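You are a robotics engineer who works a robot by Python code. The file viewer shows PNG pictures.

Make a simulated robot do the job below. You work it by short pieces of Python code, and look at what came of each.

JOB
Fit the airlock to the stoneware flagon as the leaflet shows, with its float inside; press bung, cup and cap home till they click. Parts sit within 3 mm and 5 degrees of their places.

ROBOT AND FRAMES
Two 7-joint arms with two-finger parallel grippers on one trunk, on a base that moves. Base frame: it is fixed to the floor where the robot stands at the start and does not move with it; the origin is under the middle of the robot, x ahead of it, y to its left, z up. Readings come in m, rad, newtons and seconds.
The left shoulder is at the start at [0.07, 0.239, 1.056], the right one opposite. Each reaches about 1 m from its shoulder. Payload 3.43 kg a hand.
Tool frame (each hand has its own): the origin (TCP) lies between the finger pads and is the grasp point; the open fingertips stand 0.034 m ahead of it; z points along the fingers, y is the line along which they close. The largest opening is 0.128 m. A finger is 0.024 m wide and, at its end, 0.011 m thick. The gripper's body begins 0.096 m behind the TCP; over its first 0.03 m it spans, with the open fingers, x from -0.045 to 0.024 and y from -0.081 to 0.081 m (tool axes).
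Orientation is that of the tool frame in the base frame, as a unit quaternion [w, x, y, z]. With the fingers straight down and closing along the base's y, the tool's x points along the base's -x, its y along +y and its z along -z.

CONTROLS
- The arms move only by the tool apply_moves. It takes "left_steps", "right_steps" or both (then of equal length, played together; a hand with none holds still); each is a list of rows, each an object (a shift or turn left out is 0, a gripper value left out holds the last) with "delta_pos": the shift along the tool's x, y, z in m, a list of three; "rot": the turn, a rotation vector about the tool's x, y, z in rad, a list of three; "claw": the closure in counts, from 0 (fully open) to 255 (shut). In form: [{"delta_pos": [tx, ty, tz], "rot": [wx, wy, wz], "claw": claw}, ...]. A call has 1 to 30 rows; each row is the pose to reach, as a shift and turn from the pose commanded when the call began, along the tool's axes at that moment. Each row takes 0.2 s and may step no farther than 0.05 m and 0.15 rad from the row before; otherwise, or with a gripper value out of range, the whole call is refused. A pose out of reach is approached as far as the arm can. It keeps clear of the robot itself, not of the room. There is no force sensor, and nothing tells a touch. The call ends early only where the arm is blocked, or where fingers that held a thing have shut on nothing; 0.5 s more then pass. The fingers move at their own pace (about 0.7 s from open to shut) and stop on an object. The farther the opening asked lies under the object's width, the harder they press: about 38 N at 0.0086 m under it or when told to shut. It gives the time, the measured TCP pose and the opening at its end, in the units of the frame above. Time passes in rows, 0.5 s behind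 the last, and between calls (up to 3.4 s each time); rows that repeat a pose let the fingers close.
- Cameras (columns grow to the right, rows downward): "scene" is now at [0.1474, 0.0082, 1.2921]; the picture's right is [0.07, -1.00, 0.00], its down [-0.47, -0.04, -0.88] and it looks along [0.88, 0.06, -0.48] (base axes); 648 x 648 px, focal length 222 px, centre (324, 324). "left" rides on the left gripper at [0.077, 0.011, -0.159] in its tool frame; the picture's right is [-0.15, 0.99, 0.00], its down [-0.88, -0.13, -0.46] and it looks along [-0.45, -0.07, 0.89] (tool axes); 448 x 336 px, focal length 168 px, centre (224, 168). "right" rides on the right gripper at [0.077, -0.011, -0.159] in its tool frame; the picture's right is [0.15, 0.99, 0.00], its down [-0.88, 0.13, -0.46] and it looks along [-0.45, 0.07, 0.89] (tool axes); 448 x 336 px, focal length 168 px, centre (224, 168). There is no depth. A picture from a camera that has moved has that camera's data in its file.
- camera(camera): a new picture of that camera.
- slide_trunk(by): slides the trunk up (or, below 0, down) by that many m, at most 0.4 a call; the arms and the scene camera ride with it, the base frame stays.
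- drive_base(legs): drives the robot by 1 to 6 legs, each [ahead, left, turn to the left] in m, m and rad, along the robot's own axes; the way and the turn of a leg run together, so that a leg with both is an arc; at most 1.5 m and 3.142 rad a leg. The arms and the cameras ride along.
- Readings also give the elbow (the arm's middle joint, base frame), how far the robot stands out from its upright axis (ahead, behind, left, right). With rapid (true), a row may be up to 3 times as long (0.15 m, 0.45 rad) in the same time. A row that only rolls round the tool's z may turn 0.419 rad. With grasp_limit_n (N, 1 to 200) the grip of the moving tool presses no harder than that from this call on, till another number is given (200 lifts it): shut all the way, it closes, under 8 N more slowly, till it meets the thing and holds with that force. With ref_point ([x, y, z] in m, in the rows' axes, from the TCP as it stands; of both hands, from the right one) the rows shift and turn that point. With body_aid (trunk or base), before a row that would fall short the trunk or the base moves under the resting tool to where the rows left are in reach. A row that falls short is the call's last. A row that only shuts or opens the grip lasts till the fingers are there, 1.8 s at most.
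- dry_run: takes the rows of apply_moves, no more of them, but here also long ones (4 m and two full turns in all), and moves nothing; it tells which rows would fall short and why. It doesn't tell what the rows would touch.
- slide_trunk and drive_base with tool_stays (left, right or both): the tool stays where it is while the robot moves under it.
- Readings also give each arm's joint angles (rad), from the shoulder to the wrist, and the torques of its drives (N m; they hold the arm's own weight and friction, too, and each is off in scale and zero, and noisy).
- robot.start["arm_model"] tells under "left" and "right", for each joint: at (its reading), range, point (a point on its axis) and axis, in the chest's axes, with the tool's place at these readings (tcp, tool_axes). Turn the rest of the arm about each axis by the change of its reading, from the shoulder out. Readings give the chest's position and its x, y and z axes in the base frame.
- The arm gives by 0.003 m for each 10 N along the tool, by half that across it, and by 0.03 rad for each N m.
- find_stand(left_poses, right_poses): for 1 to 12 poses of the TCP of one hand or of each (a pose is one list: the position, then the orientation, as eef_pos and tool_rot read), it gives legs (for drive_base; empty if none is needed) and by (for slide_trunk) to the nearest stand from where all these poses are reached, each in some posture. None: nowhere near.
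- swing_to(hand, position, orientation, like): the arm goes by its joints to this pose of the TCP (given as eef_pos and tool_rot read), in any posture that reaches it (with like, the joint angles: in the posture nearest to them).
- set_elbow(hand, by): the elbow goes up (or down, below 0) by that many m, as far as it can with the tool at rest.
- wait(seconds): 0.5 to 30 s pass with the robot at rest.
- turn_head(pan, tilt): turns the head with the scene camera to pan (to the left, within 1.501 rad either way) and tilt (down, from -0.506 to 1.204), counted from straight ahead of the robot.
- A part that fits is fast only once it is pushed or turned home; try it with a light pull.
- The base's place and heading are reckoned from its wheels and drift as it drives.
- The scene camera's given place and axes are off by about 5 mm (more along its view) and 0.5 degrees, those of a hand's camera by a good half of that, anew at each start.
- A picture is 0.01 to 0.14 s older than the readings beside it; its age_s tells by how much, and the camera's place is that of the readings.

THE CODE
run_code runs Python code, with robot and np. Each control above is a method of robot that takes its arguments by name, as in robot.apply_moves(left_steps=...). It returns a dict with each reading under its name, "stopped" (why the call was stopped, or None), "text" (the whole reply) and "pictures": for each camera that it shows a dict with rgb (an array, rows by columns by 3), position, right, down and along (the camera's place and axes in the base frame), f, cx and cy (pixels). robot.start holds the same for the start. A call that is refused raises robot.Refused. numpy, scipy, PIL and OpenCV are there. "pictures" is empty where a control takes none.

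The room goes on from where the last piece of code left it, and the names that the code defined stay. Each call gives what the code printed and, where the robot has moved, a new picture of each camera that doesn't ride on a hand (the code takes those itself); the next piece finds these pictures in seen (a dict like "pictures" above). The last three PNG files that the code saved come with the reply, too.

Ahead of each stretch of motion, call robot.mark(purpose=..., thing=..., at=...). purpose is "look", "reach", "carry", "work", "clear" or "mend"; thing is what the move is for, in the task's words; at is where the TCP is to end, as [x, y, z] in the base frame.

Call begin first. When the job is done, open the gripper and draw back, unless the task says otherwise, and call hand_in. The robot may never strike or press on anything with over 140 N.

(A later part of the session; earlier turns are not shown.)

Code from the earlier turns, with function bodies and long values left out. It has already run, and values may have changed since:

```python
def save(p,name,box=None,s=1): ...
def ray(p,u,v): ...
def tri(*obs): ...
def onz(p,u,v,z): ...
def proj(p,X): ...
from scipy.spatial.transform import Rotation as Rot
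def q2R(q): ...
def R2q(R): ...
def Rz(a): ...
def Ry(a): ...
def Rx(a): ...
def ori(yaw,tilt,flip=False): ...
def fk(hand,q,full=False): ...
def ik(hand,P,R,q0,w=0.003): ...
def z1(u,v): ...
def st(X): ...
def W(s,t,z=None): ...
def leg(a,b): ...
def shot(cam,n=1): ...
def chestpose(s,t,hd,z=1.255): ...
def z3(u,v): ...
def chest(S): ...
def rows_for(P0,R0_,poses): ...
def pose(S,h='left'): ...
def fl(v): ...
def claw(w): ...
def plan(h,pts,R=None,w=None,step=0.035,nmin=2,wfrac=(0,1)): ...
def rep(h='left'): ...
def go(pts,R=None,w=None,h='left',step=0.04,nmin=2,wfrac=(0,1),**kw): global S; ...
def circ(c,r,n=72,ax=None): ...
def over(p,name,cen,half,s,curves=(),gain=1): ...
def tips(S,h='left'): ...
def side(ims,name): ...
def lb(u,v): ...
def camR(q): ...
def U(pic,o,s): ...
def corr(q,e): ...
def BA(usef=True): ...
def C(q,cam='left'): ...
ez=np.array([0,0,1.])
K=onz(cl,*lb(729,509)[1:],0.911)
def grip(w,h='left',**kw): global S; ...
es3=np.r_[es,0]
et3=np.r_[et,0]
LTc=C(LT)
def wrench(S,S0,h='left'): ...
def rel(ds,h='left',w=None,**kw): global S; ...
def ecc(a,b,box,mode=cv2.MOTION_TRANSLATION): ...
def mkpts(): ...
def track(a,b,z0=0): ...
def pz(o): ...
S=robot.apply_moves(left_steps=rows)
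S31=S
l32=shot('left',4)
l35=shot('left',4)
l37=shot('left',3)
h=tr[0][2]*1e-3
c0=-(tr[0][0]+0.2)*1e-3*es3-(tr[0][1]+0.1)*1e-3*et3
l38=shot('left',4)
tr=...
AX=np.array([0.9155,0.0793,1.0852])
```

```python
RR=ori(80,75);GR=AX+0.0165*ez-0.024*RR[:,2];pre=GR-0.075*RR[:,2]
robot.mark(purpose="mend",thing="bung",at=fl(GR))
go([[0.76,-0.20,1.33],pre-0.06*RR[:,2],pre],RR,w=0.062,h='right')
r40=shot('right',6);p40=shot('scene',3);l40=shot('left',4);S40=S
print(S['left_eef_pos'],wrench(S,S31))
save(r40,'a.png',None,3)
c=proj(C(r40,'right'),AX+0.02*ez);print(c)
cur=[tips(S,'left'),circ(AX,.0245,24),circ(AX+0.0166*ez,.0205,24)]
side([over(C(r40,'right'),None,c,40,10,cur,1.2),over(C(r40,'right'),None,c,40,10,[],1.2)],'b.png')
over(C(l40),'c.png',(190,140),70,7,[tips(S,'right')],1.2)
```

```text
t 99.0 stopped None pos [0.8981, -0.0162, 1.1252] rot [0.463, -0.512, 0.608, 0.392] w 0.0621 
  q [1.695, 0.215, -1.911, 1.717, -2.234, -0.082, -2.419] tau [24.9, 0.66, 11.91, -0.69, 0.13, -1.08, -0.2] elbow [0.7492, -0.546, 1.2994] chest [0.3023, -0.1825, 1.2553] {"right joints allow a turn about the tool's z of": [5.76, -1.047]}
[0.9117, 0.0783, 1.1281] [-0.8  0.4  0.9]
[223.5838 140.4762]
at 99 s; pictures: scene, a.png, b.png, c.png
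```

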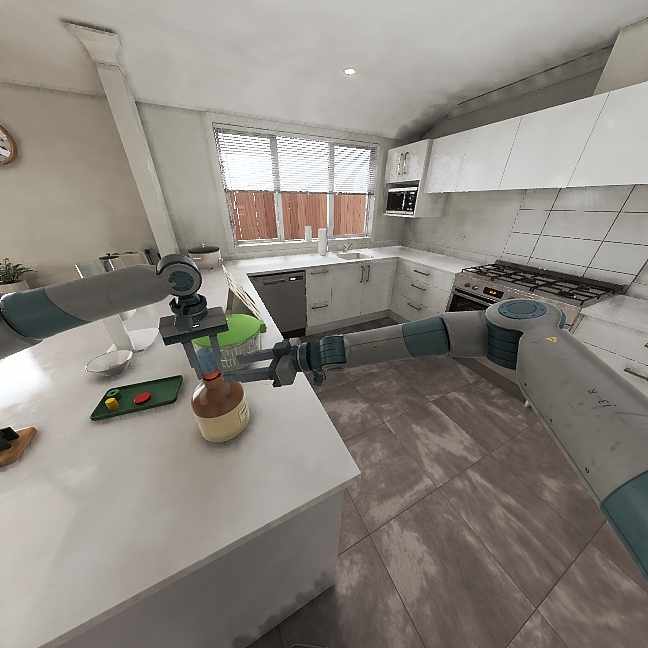

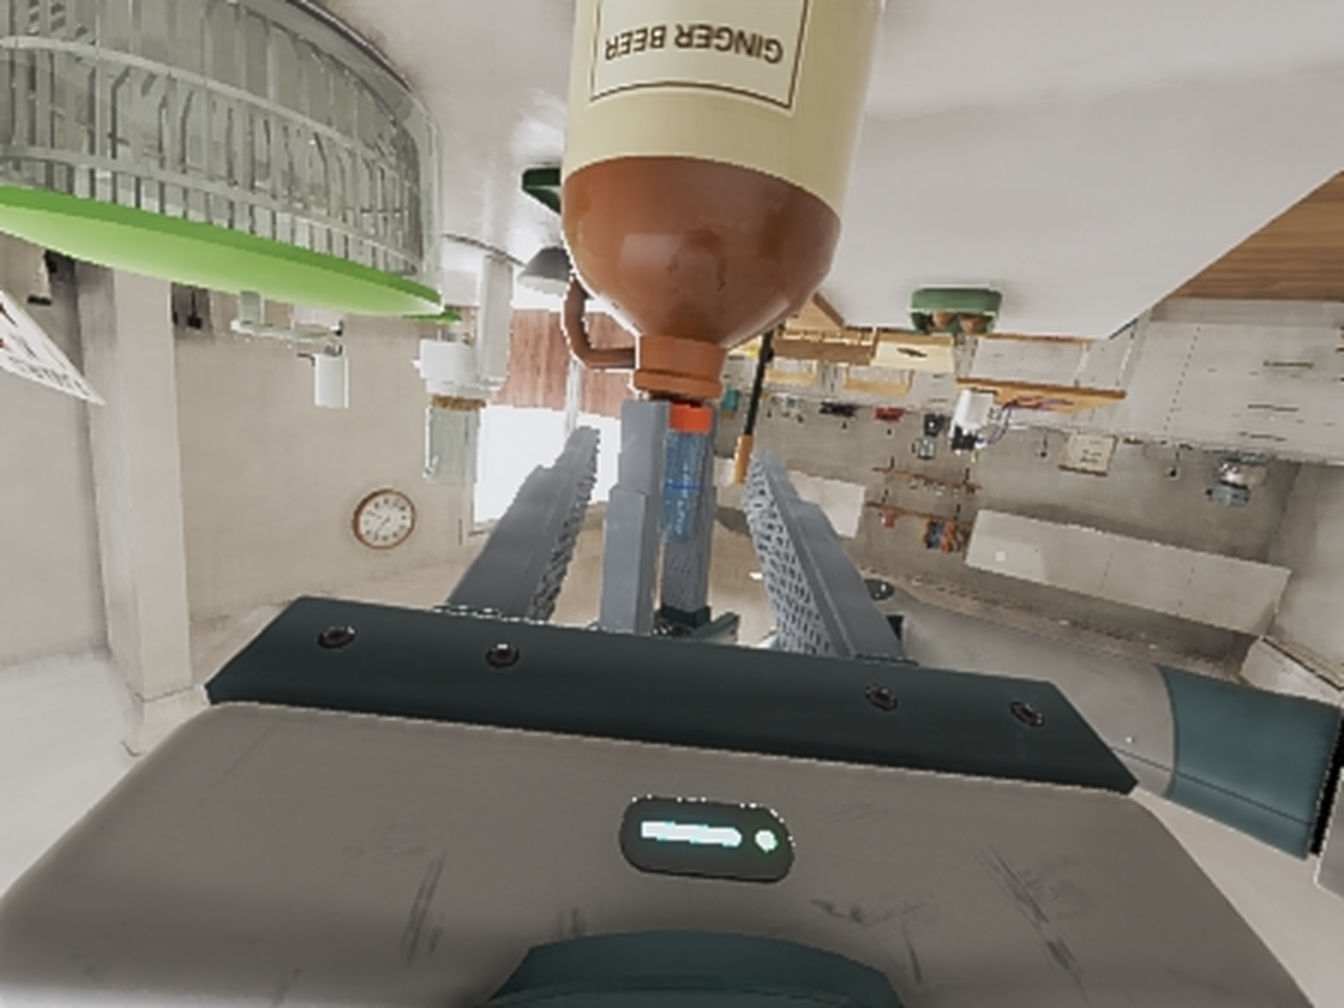

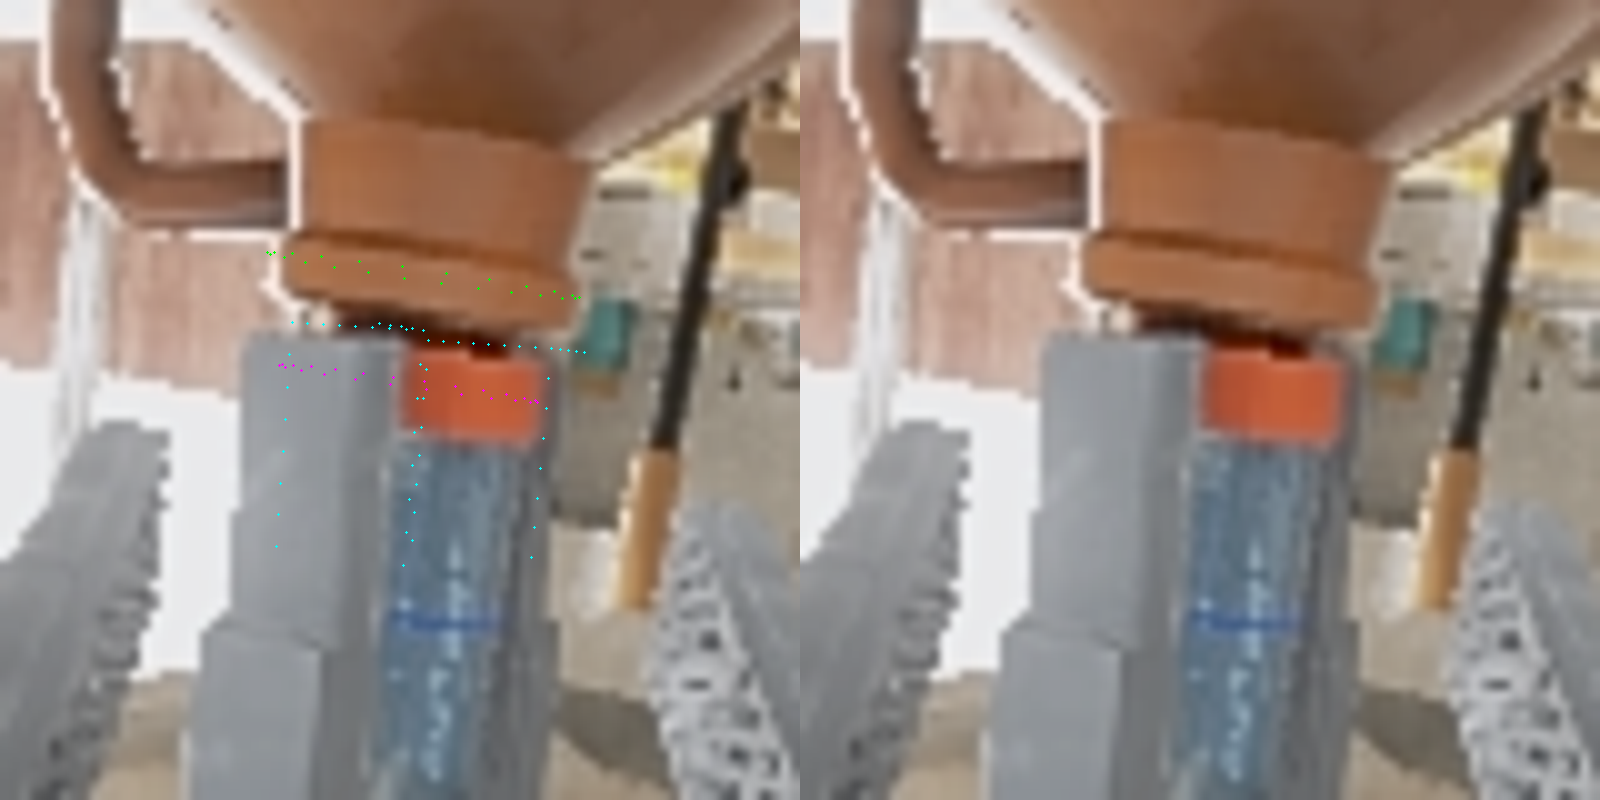

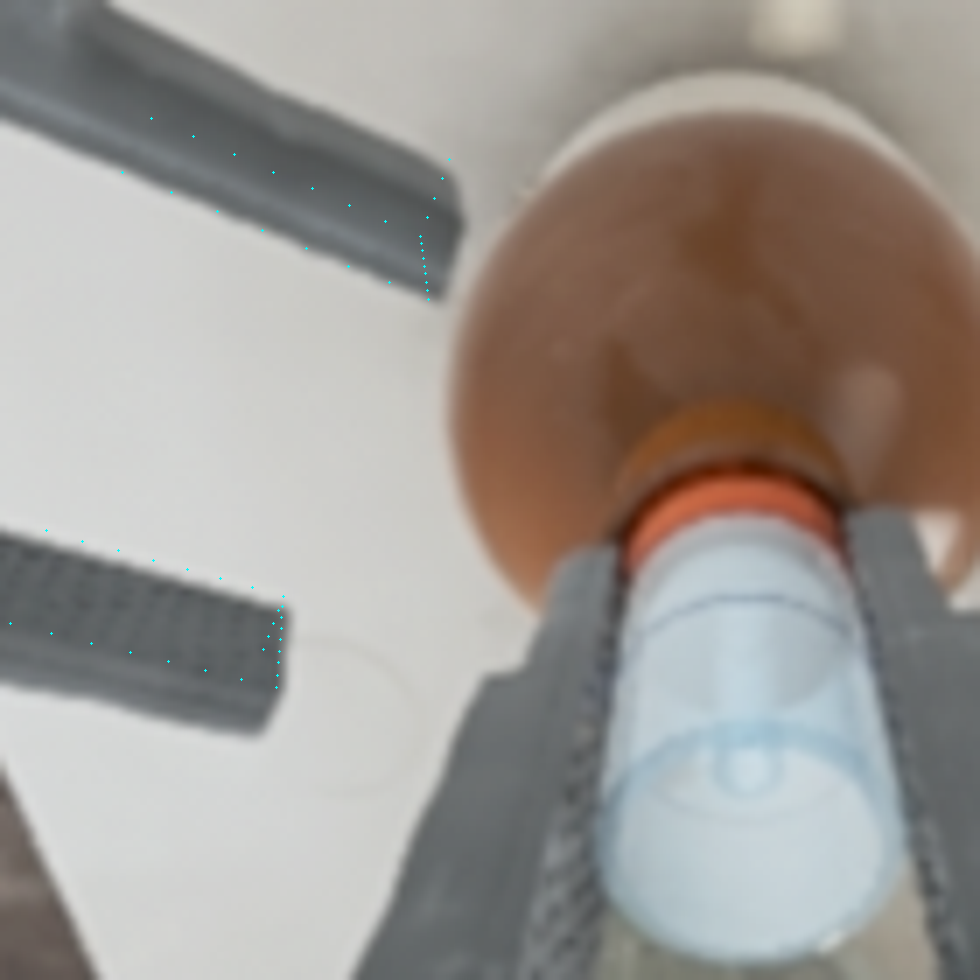

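```python
robot.mark(purpose="mend",thing="bung",at=[0.913,0.0784,1.129])
rel([-0.002,-0.0026,-0.0026,-0.0026,0.0,0.0024],w=[None,None,0.042,0.047,0.047,0.047])
r41=shot('right',6);l41=shot('left',4);S41=S
print(track(l32,l41))
def sv(q,cen=(224,140),half=22,s=12): return over(q,None,cen,half,s,[],1.2).rotate(180)
side([sv(r40,s=18),sv(r41,s=18)],'b.png')
```

```text
t 100.9 stopped None pos [0.9131, 0.0781, 1.1291] rot [0.035, -0.232, 0.972, 0.006] w 0.0466 
  q [1.765, 0.972, -1.525, 1.887, 1.663, -1.721, 1.515] tau [20.8, -1.25, 6.22, -1.14, 0.07, 0.0, 0.06] elbow [0.7035, 0.3461, 1.3096] chest [0.3021, -0.1825, 1.2553] {"left joints allow a turn about the tool's z of": [4.363, -1.396]}
(array([0.64, 0.39, 4.77]), array([-3.3, -3.1, -0.2]))
at 101 s; pictures: scene, b.png
```

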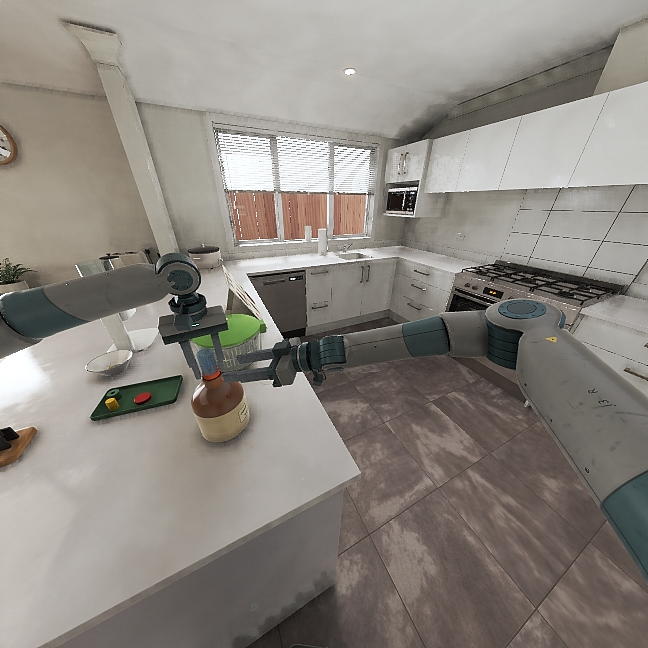

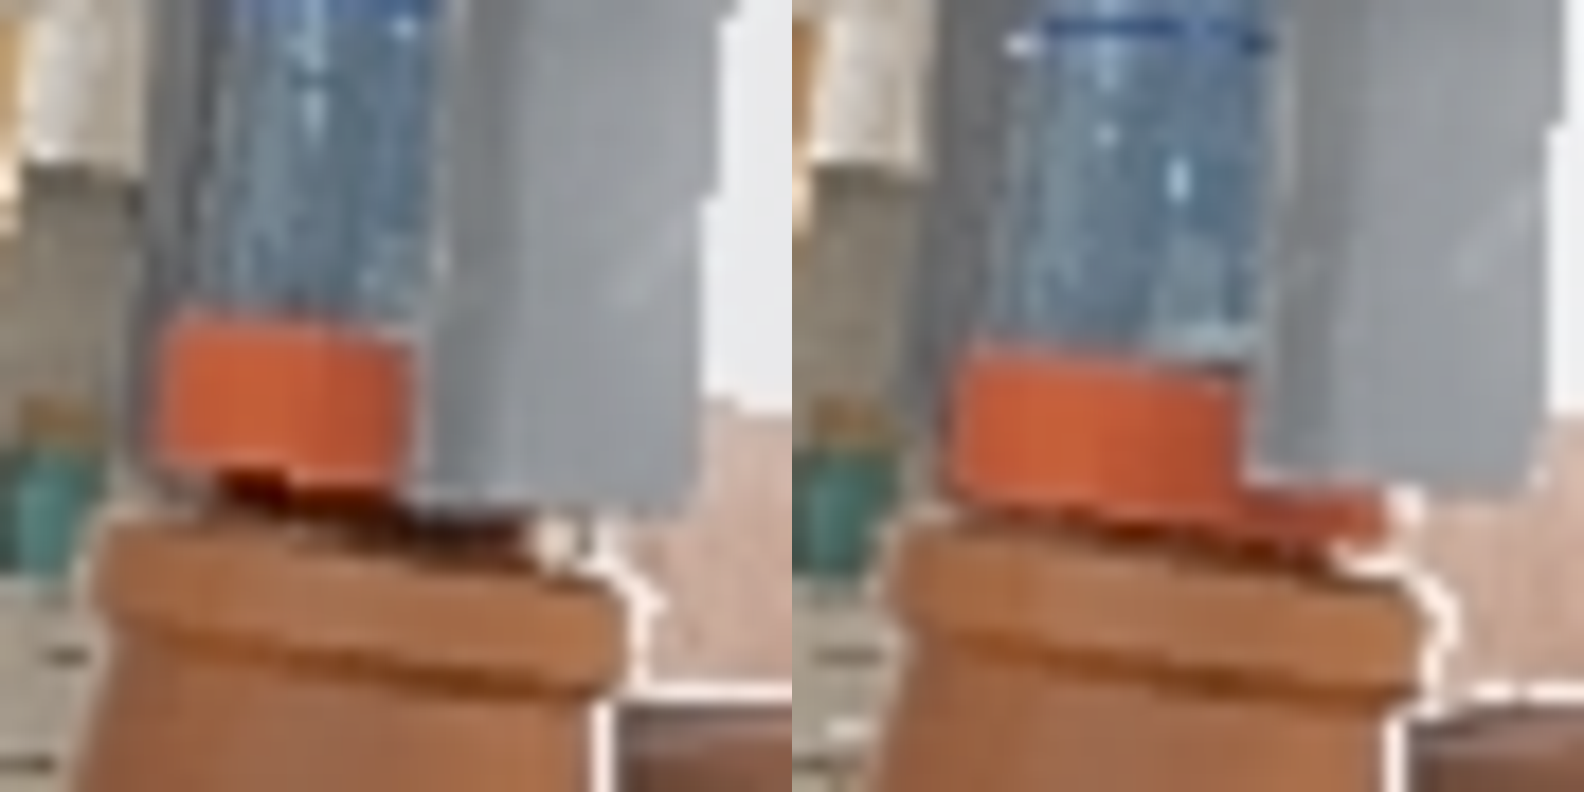

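```python
robot.mark(purpose="work",thing="bung",at=[0.913,0.0782,1.1275])
grip(0.0)
l42=shot('left',4);r42=shot('right',6);S42=S;print(wrench(S,S41),track(l41,l42))
rel([pz(o) for o in (0.003,0.007,0.011,0.014)])
l43=shot('left',4);r43=shot('right',6);S43=S;print(wrench(S,S41),track(l41,l43))
side([sv(r42,s=18),sv(r43,s=18)],'b.png')
```

```text
t 101.8 stopped None pos [0.9132, 0.078, 1.129] rot [0.035, -0.231, 0.972, 0.005] w 0.0377 
  q [1.763, 0.97, -1.524, 1.885, 1.665, -1.721, 1.513] tau [19.65, -0.17, 5.72, -1.24, -0.06, 0.08, 0.02] elbow [0.6984, 0.3443, 1.3078] chest [0.302, -0.1824, 1.2553] {"left joints allow a turn about the tool's z of": [4.363, -1.396]}
[ 0.7  0.5 -2. ] (array([-0.05, -0.16, -0.07]), array([-0.5,  0.6,  0.3]))
t 102.9 stopped None pos [0.9131, 0.0783, 1.1293] rot [0.039, -0.233, 0.972, 0.004] w 0.0378 
  q [1.754, 0.974, -1.522, 1.883, 1.656, -1.714, 1.511] tau [7.45, -0.14, -0.57, -0.09, 0.46, -0.24, -0.02] elbow [0.7003, 0.3459, 1.3082] chest [0.3006, -0.1833, 1.2557] {"left joints allow a turn about the tool's z of": [4.363, -1.396]}
[ -0.4   0.7 -21.7] (array([ 0.  , -0.55, -1.08]), array([-4.2, -2.5,  1.6]))
at 103 s; pictures: scene, b.png
```

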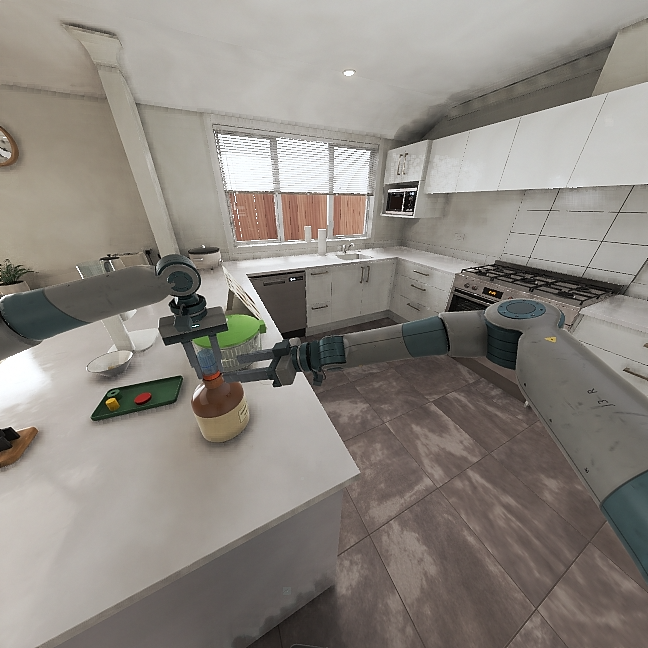

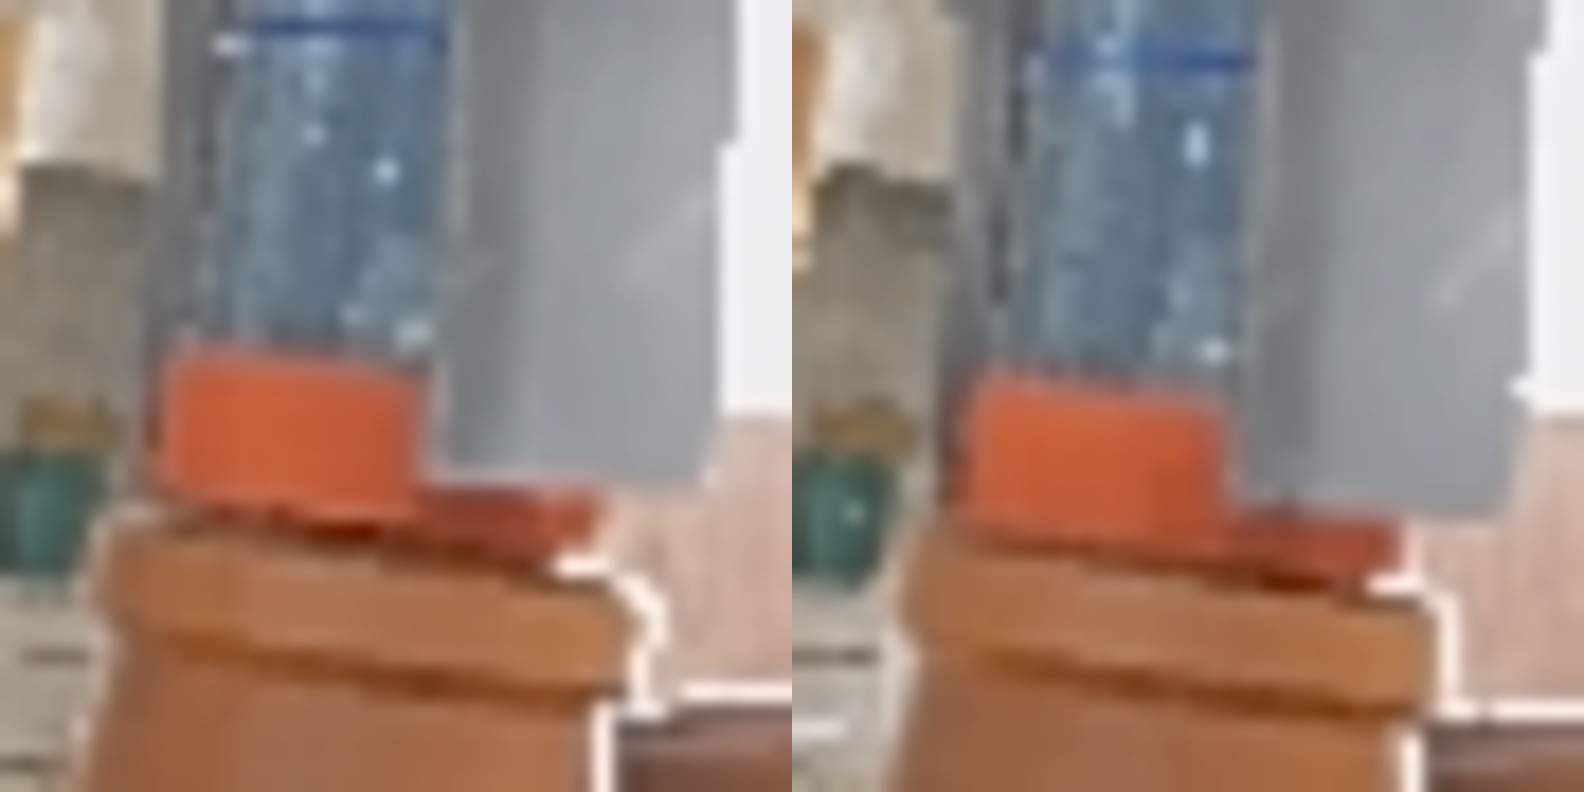

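```python
b=np.array([0,-0.0005,0])
rel([-pz(0.004),-pz(0.008)+0.5*b,-pz(0.0115)+b,-pz(0.013)+b+0.001*ez,-pz(0.013)+b+0.0022*ez,-pz(0.013)+b+0.003*ez])
l44=shot('left',4);r44=shot('right',6);S44=S;print(wrench(S,S41),track(l41,l44))
side([sv(r42,s=18),sv(r44,s=18)],'b.png')
```

```text
t 104.2 stopped None pos [0.9133, 0.0783, 1.1294] rot [0.035, -0.231, 0.972, 0.004] w 0.0377 
  q [1.758, 0.972, -1.517, 1.887, 1.663, -1.723, 1.518] tau [24.74, -0.65, 7.56, -1.6, -0.69, -0.13, 0.05] elbow [0.7031, 0.3435, 1.3058] chest [0.3037, -0.1805, 1.2555] {"left joints allow a turn about the tool's z of": [4.363, -1.396]}
[1.8 1.7 5.2] (array([-0.21, -0.62, -1.06]), array([-1.4,  4. ,  2.2]))
at 104 s; pictures: scene, b.png
```

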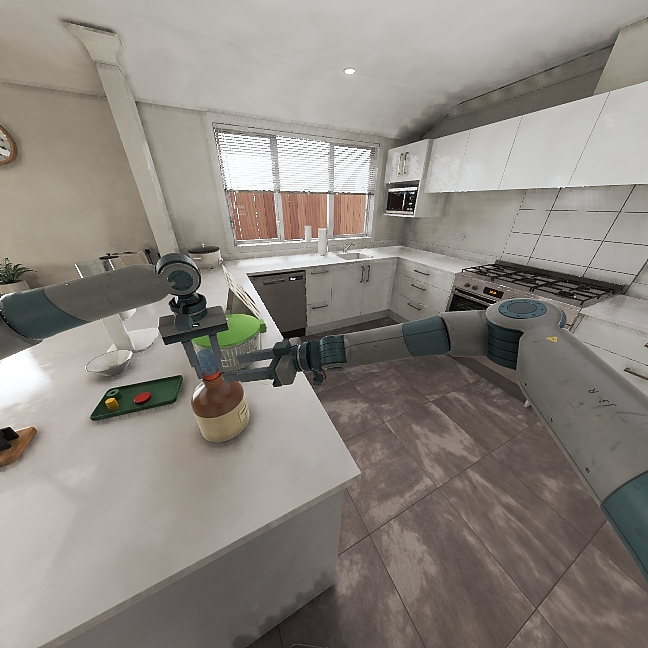

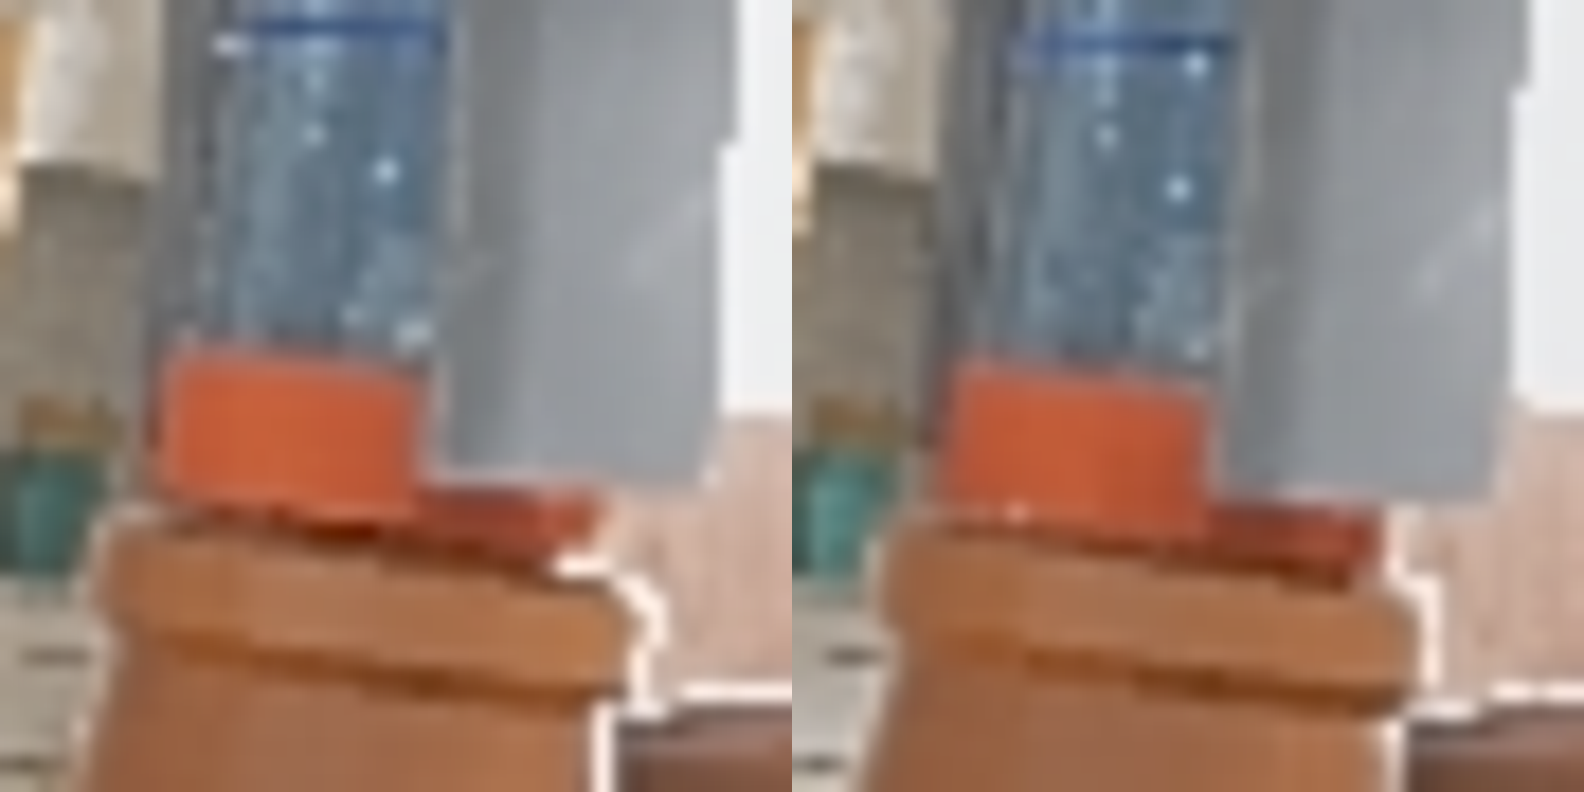

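```python
robot.mark(purpose="clear",thing="bung",at=[0.915,0.081,1.22])
rel([-0.0025,-0.0025,-0.002,0.008,0.032,0.06,[0.001,0.001,0.082],[0.003,0.004,0.092]],w=[None,0.044,0.054,0.054,0.054,0.054,0.054,0.054])
l45=shot('left',6);r45=shot('right',6);p45=shot('scene',4);S45=S
side([sv(r45,(222,152),36,11),over(C(l45),None,(222,140),36,11,[],1.0)],'a.png')
side([sv(r45,(224,140),18,22),over(p45,None,(210,366),22,18,[],1.0)],'b.png')
```

```text
t 106.8 stopped None pos [0.9161, 0.08, 1.2245] rot [0.034, -0.232, 0.972, 0.007] w 0.0547 
  q [1.96, 0.923, -1.553, 1.77, 1.798, -1.831, 1.47] tau [20.46, -2.98, 5.79, -1.41, -0.08, -0.01, 0.06] elbow [0.7002, 0.3335, 1.3634] chest [0.3032, -0.1806, 1.2551] {"left joints allow a turn about the tool's z of": [4.363, -1.571]}
at 107 s; pictures: scene, a.png, b.png
```

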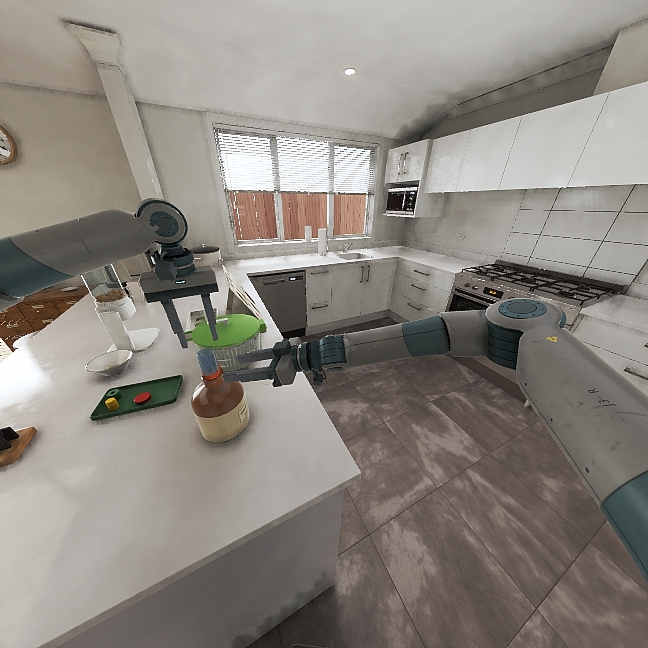

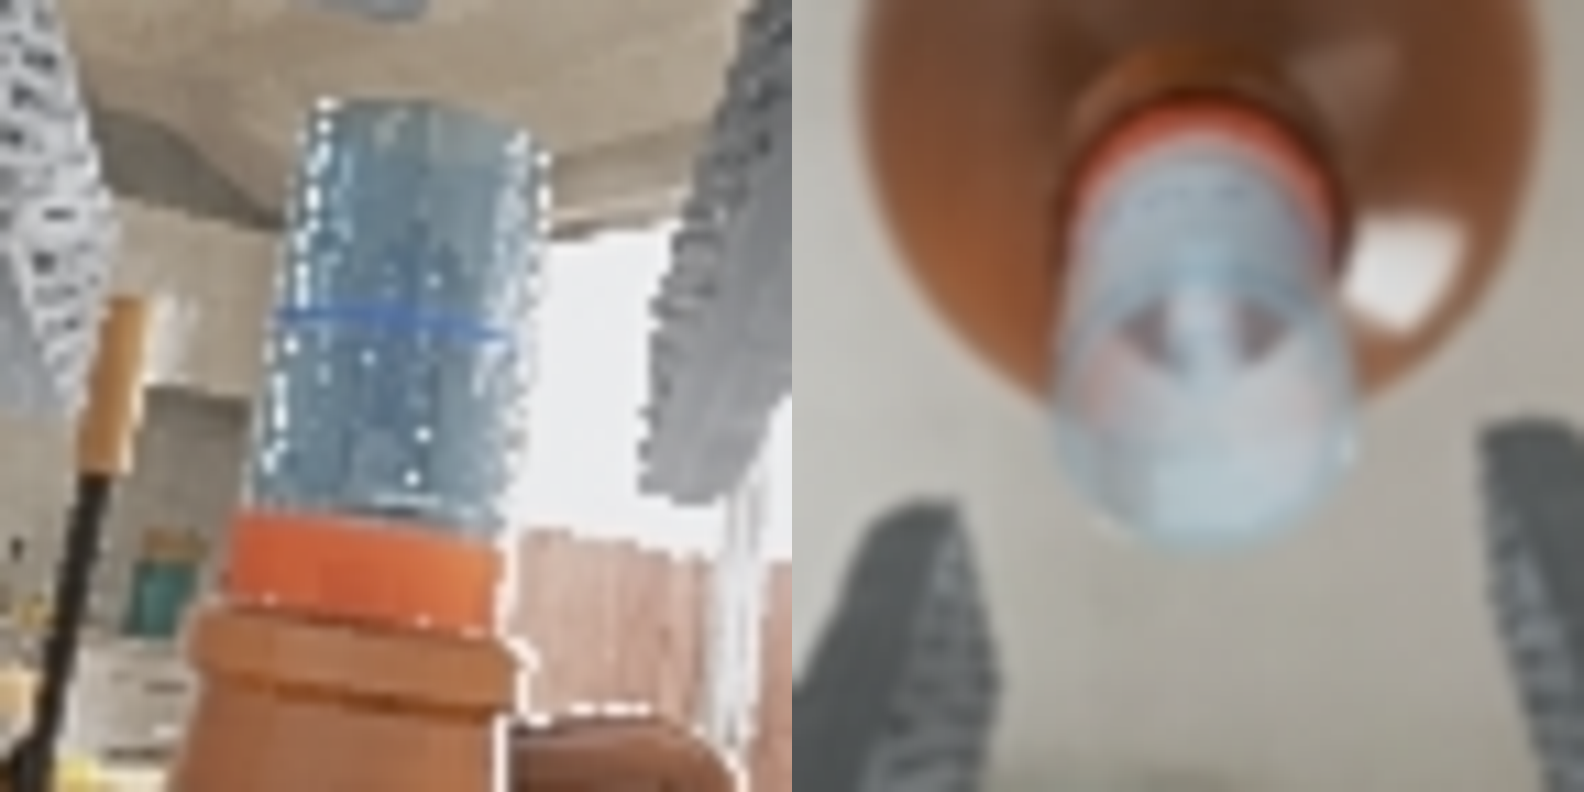

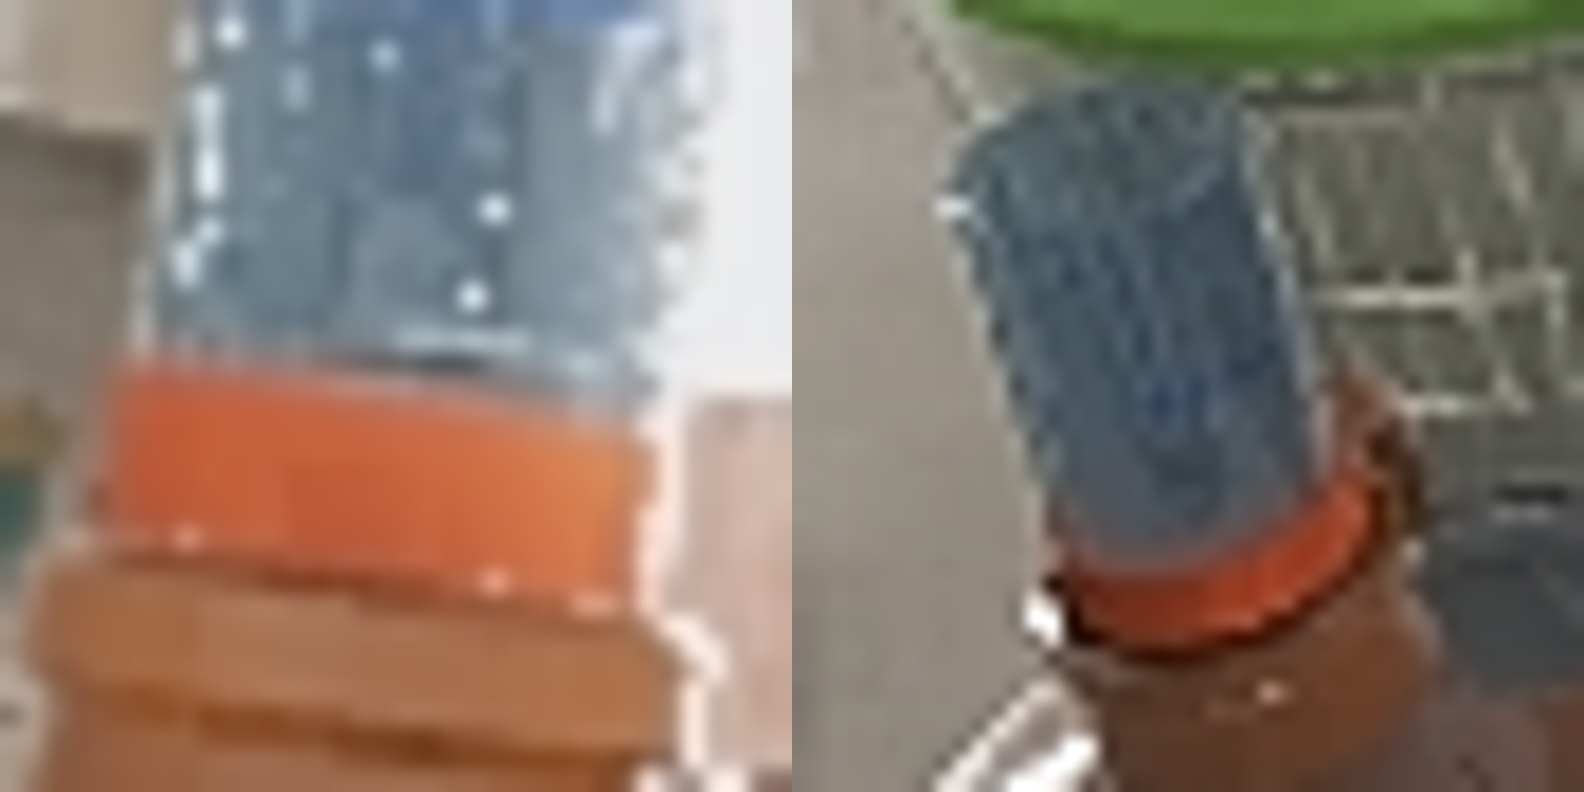

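```python
ZO=0.0035
RF=ori(27,4);F=np.array([0.9880,0.4592,0.934])
T=F+(ZO-0.010)*ez-0.034*RF[:,2]
robot.mark(purpose="reach",thing="float",at=fl(T))
go([[0.935,0.20,1.225],T+np.array([-0.005,-0.02,0.10]),T+0.035*ez],RF,w=0.046)
l46=shot('left',4);p46=shot('scene',3);S46=S
cur=[tips(S),circ(F,.0115,24),circ(F-.033*ez,.0125,24),circ(K,.023,36)]
side([over(C(l46),None,(210,140),45,9,cur,1.2),over(C(p46,'scene'),None,(108,395),27,15,cur,1.2)],'a.png')
```

```text
t 110.5 stopped None pos [0.9865, 0.4613, 0.9961] rot [0.033, -0.231, 0.972, 0.009] w 0.0459 
  q [1.595, 1.197, -1.677, 1.037, 1.59, -1.436, 0.436] tau [18.78, 1.61, 4.7, -0.2, -0.1, 0.21, 0.09] elbow [0.6321, 0.4066, 1.2555] chest [0.3017, -0.1816, 1.2553] {"left joints allow a turn about the tool's z of": [3.316, -2.443]}
at 111 s; pictures: scene, a.png
```

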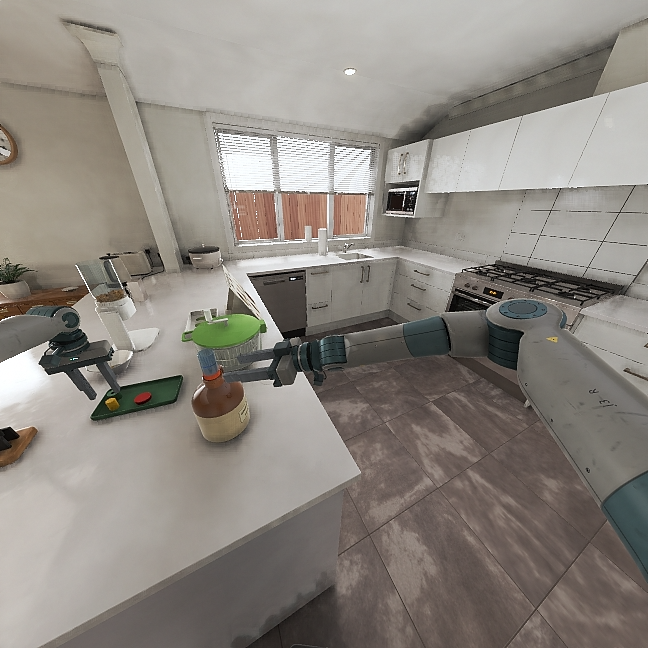

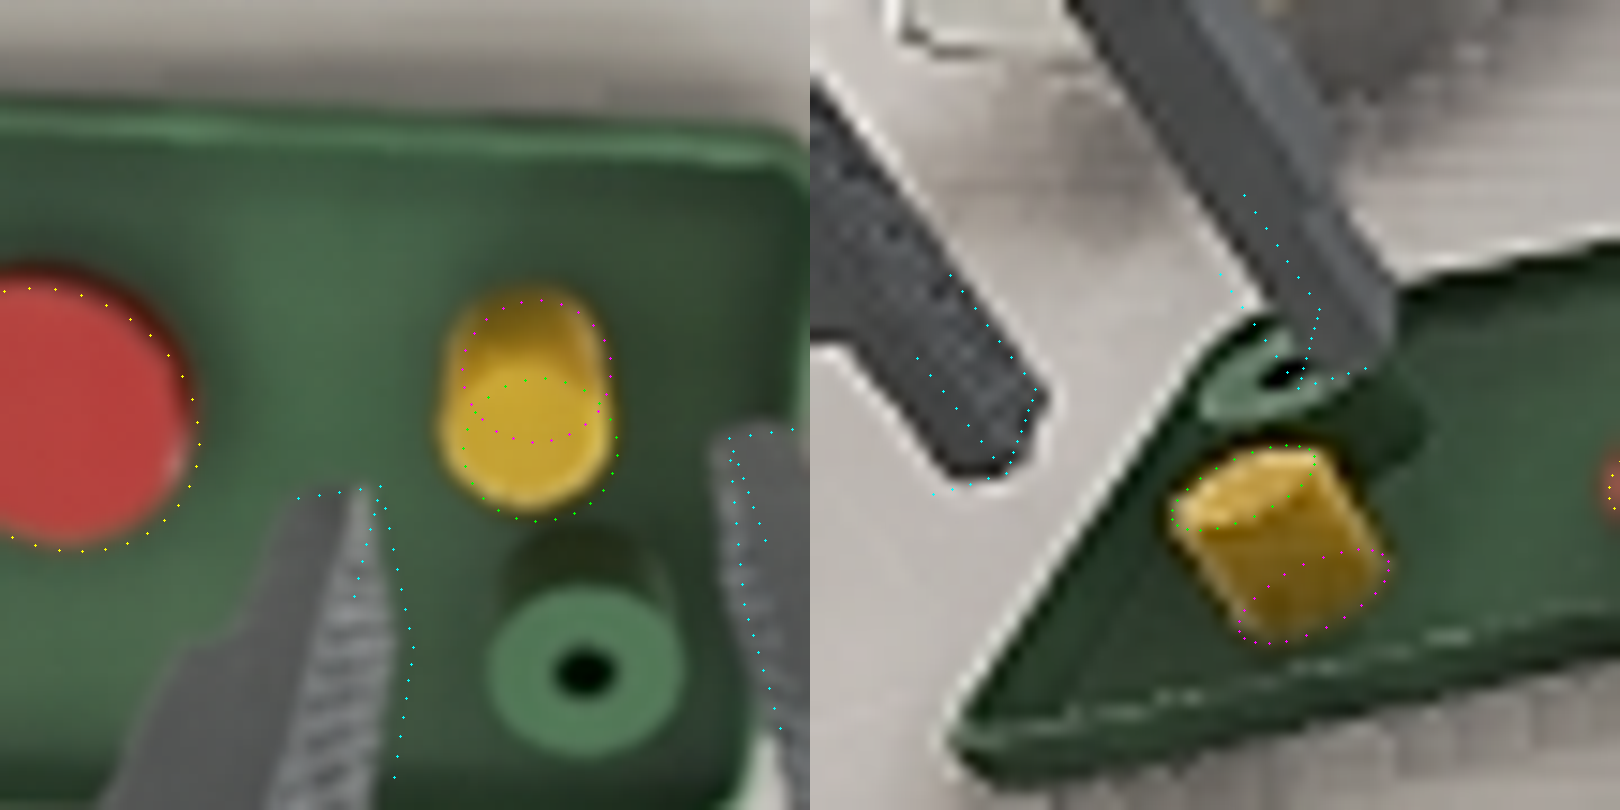

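```python
def CT(q,S):
    P,R=pose(S);o=dict(LTc);o.update(rgb=q['rgb'],position=P+R@LTc['position'],right=R@LTc['right'],down=R@LTc['down'],along=R@LTc['along']);return o
Ff=onz(CT(l46,S),165+527/9,95+435/9,0.9345);print(Ff)
T=np.r_[Ff[:2],0.934]+(ZO-0.010)*ez-0.034*RF[:,2]
d=T-pose(S)[0];print(d)
rel([np.r_[d[:2]*min(1,2*f),d[2]*f] for f in (0.25,0.62,0.9,1)])
l47=shot('left',3);S47=S
grip(0.0,grasp_limit_n=15)
l48=shot('left',4);p48=shot('scene',3);S48=S
cur=[tips(S),circ(Ff,.012,24),circ(Ff-.033*ez,.0125,24)]
side([over(CT(l47,S47),None,(226,150),30,9,cur,1.2),over(CT(l48,S),None,(226,150),30,9,cur,1.2),over(C(p48,'scene'),None,(110,399),18,15,cur,1.2)],'a.png')
```

```text
[0.9867 0.4591 0.9345]
[-0.002  -0.0032 -0.0347]
t 111.8 stopped None pos [0.9848, 0.4569, 0.963] rot [0.033, -0.232, 0.972, 0.009] w 0.0459 
  q [1.525, 1.194, -1.672, 1.04, 1.597, -1.372, 0.443] tau [18.24, 3.07, 4.98, -0.41, -0.02, 0.19, 0.1] elbow [0.6312, 0.4027, 1.2448] chest [0.3017, -0.1816, 1.2553] {"left joints allow a turn about the tool's z of": [3.316, -2.443]}
t 113.9 stopped None pos [0.9846, 0.4569, 0.9625] rot [0.033, -0.232, 0.972, 0.007] w 0.0233 
  q [1.522, 1.196, -1.669, 1.04, 1.599, -1.37, 0.443] tau [18.73, 2.91, 4.93, -0.72, 0.07, 0.02, 0.08] elbow [0.6325, 0.4059, 1.2434] chest [0.3016, -0.1816, 1.2553] {"left joints allow a turn about the tool's z of": [3.316, -2.443]}
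at 114 s; pictures: scene, a.png
```

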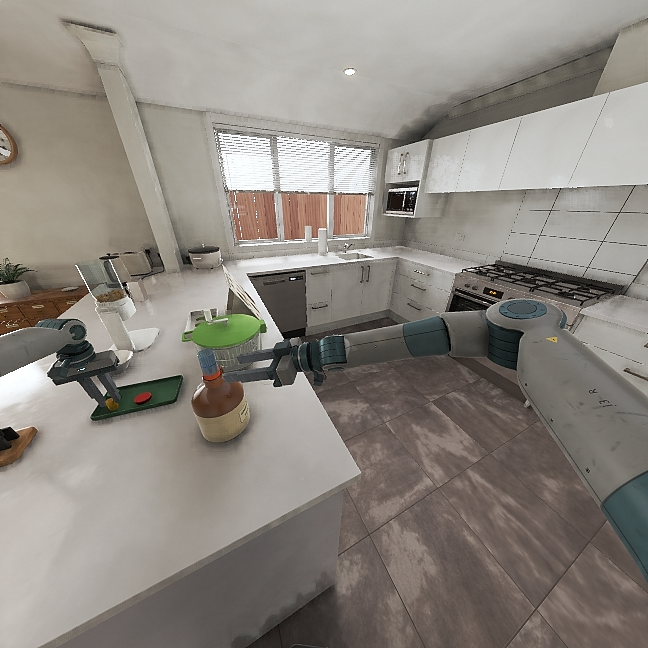

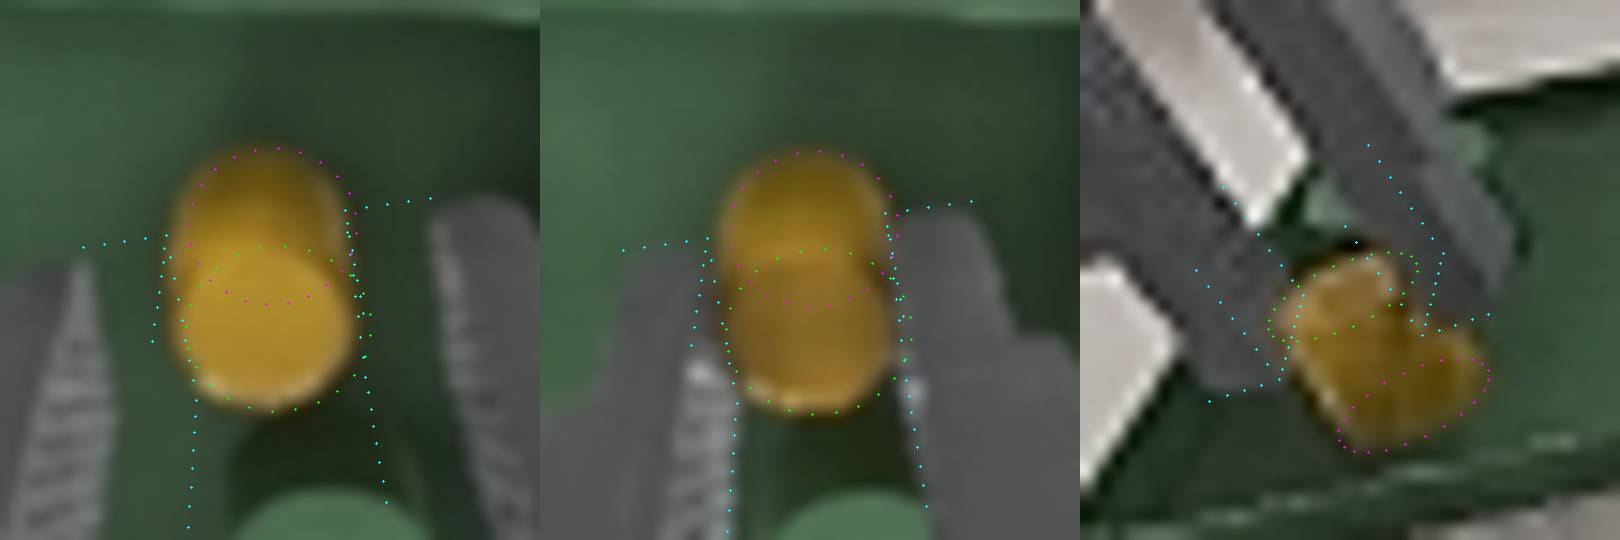

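```python
offF=Ff-pose(S)[0];print(offF)
TF=np.array([0.9132,0.0783,1.198])
robot.mark(purpose="carry",thing="float",at=fl(TF))
P=pose(S)[0]
go([P+0.08*ez,P+np.array([-0.02,-0.06,0.22]),TF+np.array([0.012,0.07,0.075]),TF+0.036*ez],RF)
l49=shot('left',6);r49=shot('right',6);p49=shot('scene',4);S49=S
Fn=pose(S)[0]+offF;UT=np.array([0.9155,0.0793,1.158])
cur=[np.r_[circ(Fn,.012,24),circ(Fn-.033*ez,.0125,24)],circ(UT,.0185,36)]
side([sv(r49,(219,175),36,11),over(CT(l49,S),None,(224,135),36,11,cur,1.0)],'a.png')
over(C(p49,'scene'),'b.png',(204,352),26,18,cur,1.0);print(Fn)
```

```text
[ 0.0021  0.0022 -0.028 ]
t 118.2 stopped None pos [0.9149, 0.0783, 1.2307] rot [0.036, -0.233, 0.972, 0.008] w 0.0233 
  q [2.059, 0.911, -1.681, 1.773, 1.843, -1.773, 1.464] tau [20.0, -3.66, 5.72, -1.78, -0.09, 0.15, 0.09] elbow [0.6903, 0.3265, 1.3899] chest [0.3039, -0.1815, 1.255] {"left joints allow a turn about the tool's z of": [4.363, -1.571]}
[0.917  0.0805 1.2027]
at 118 s; pictures: scene, a.png, b.png
```

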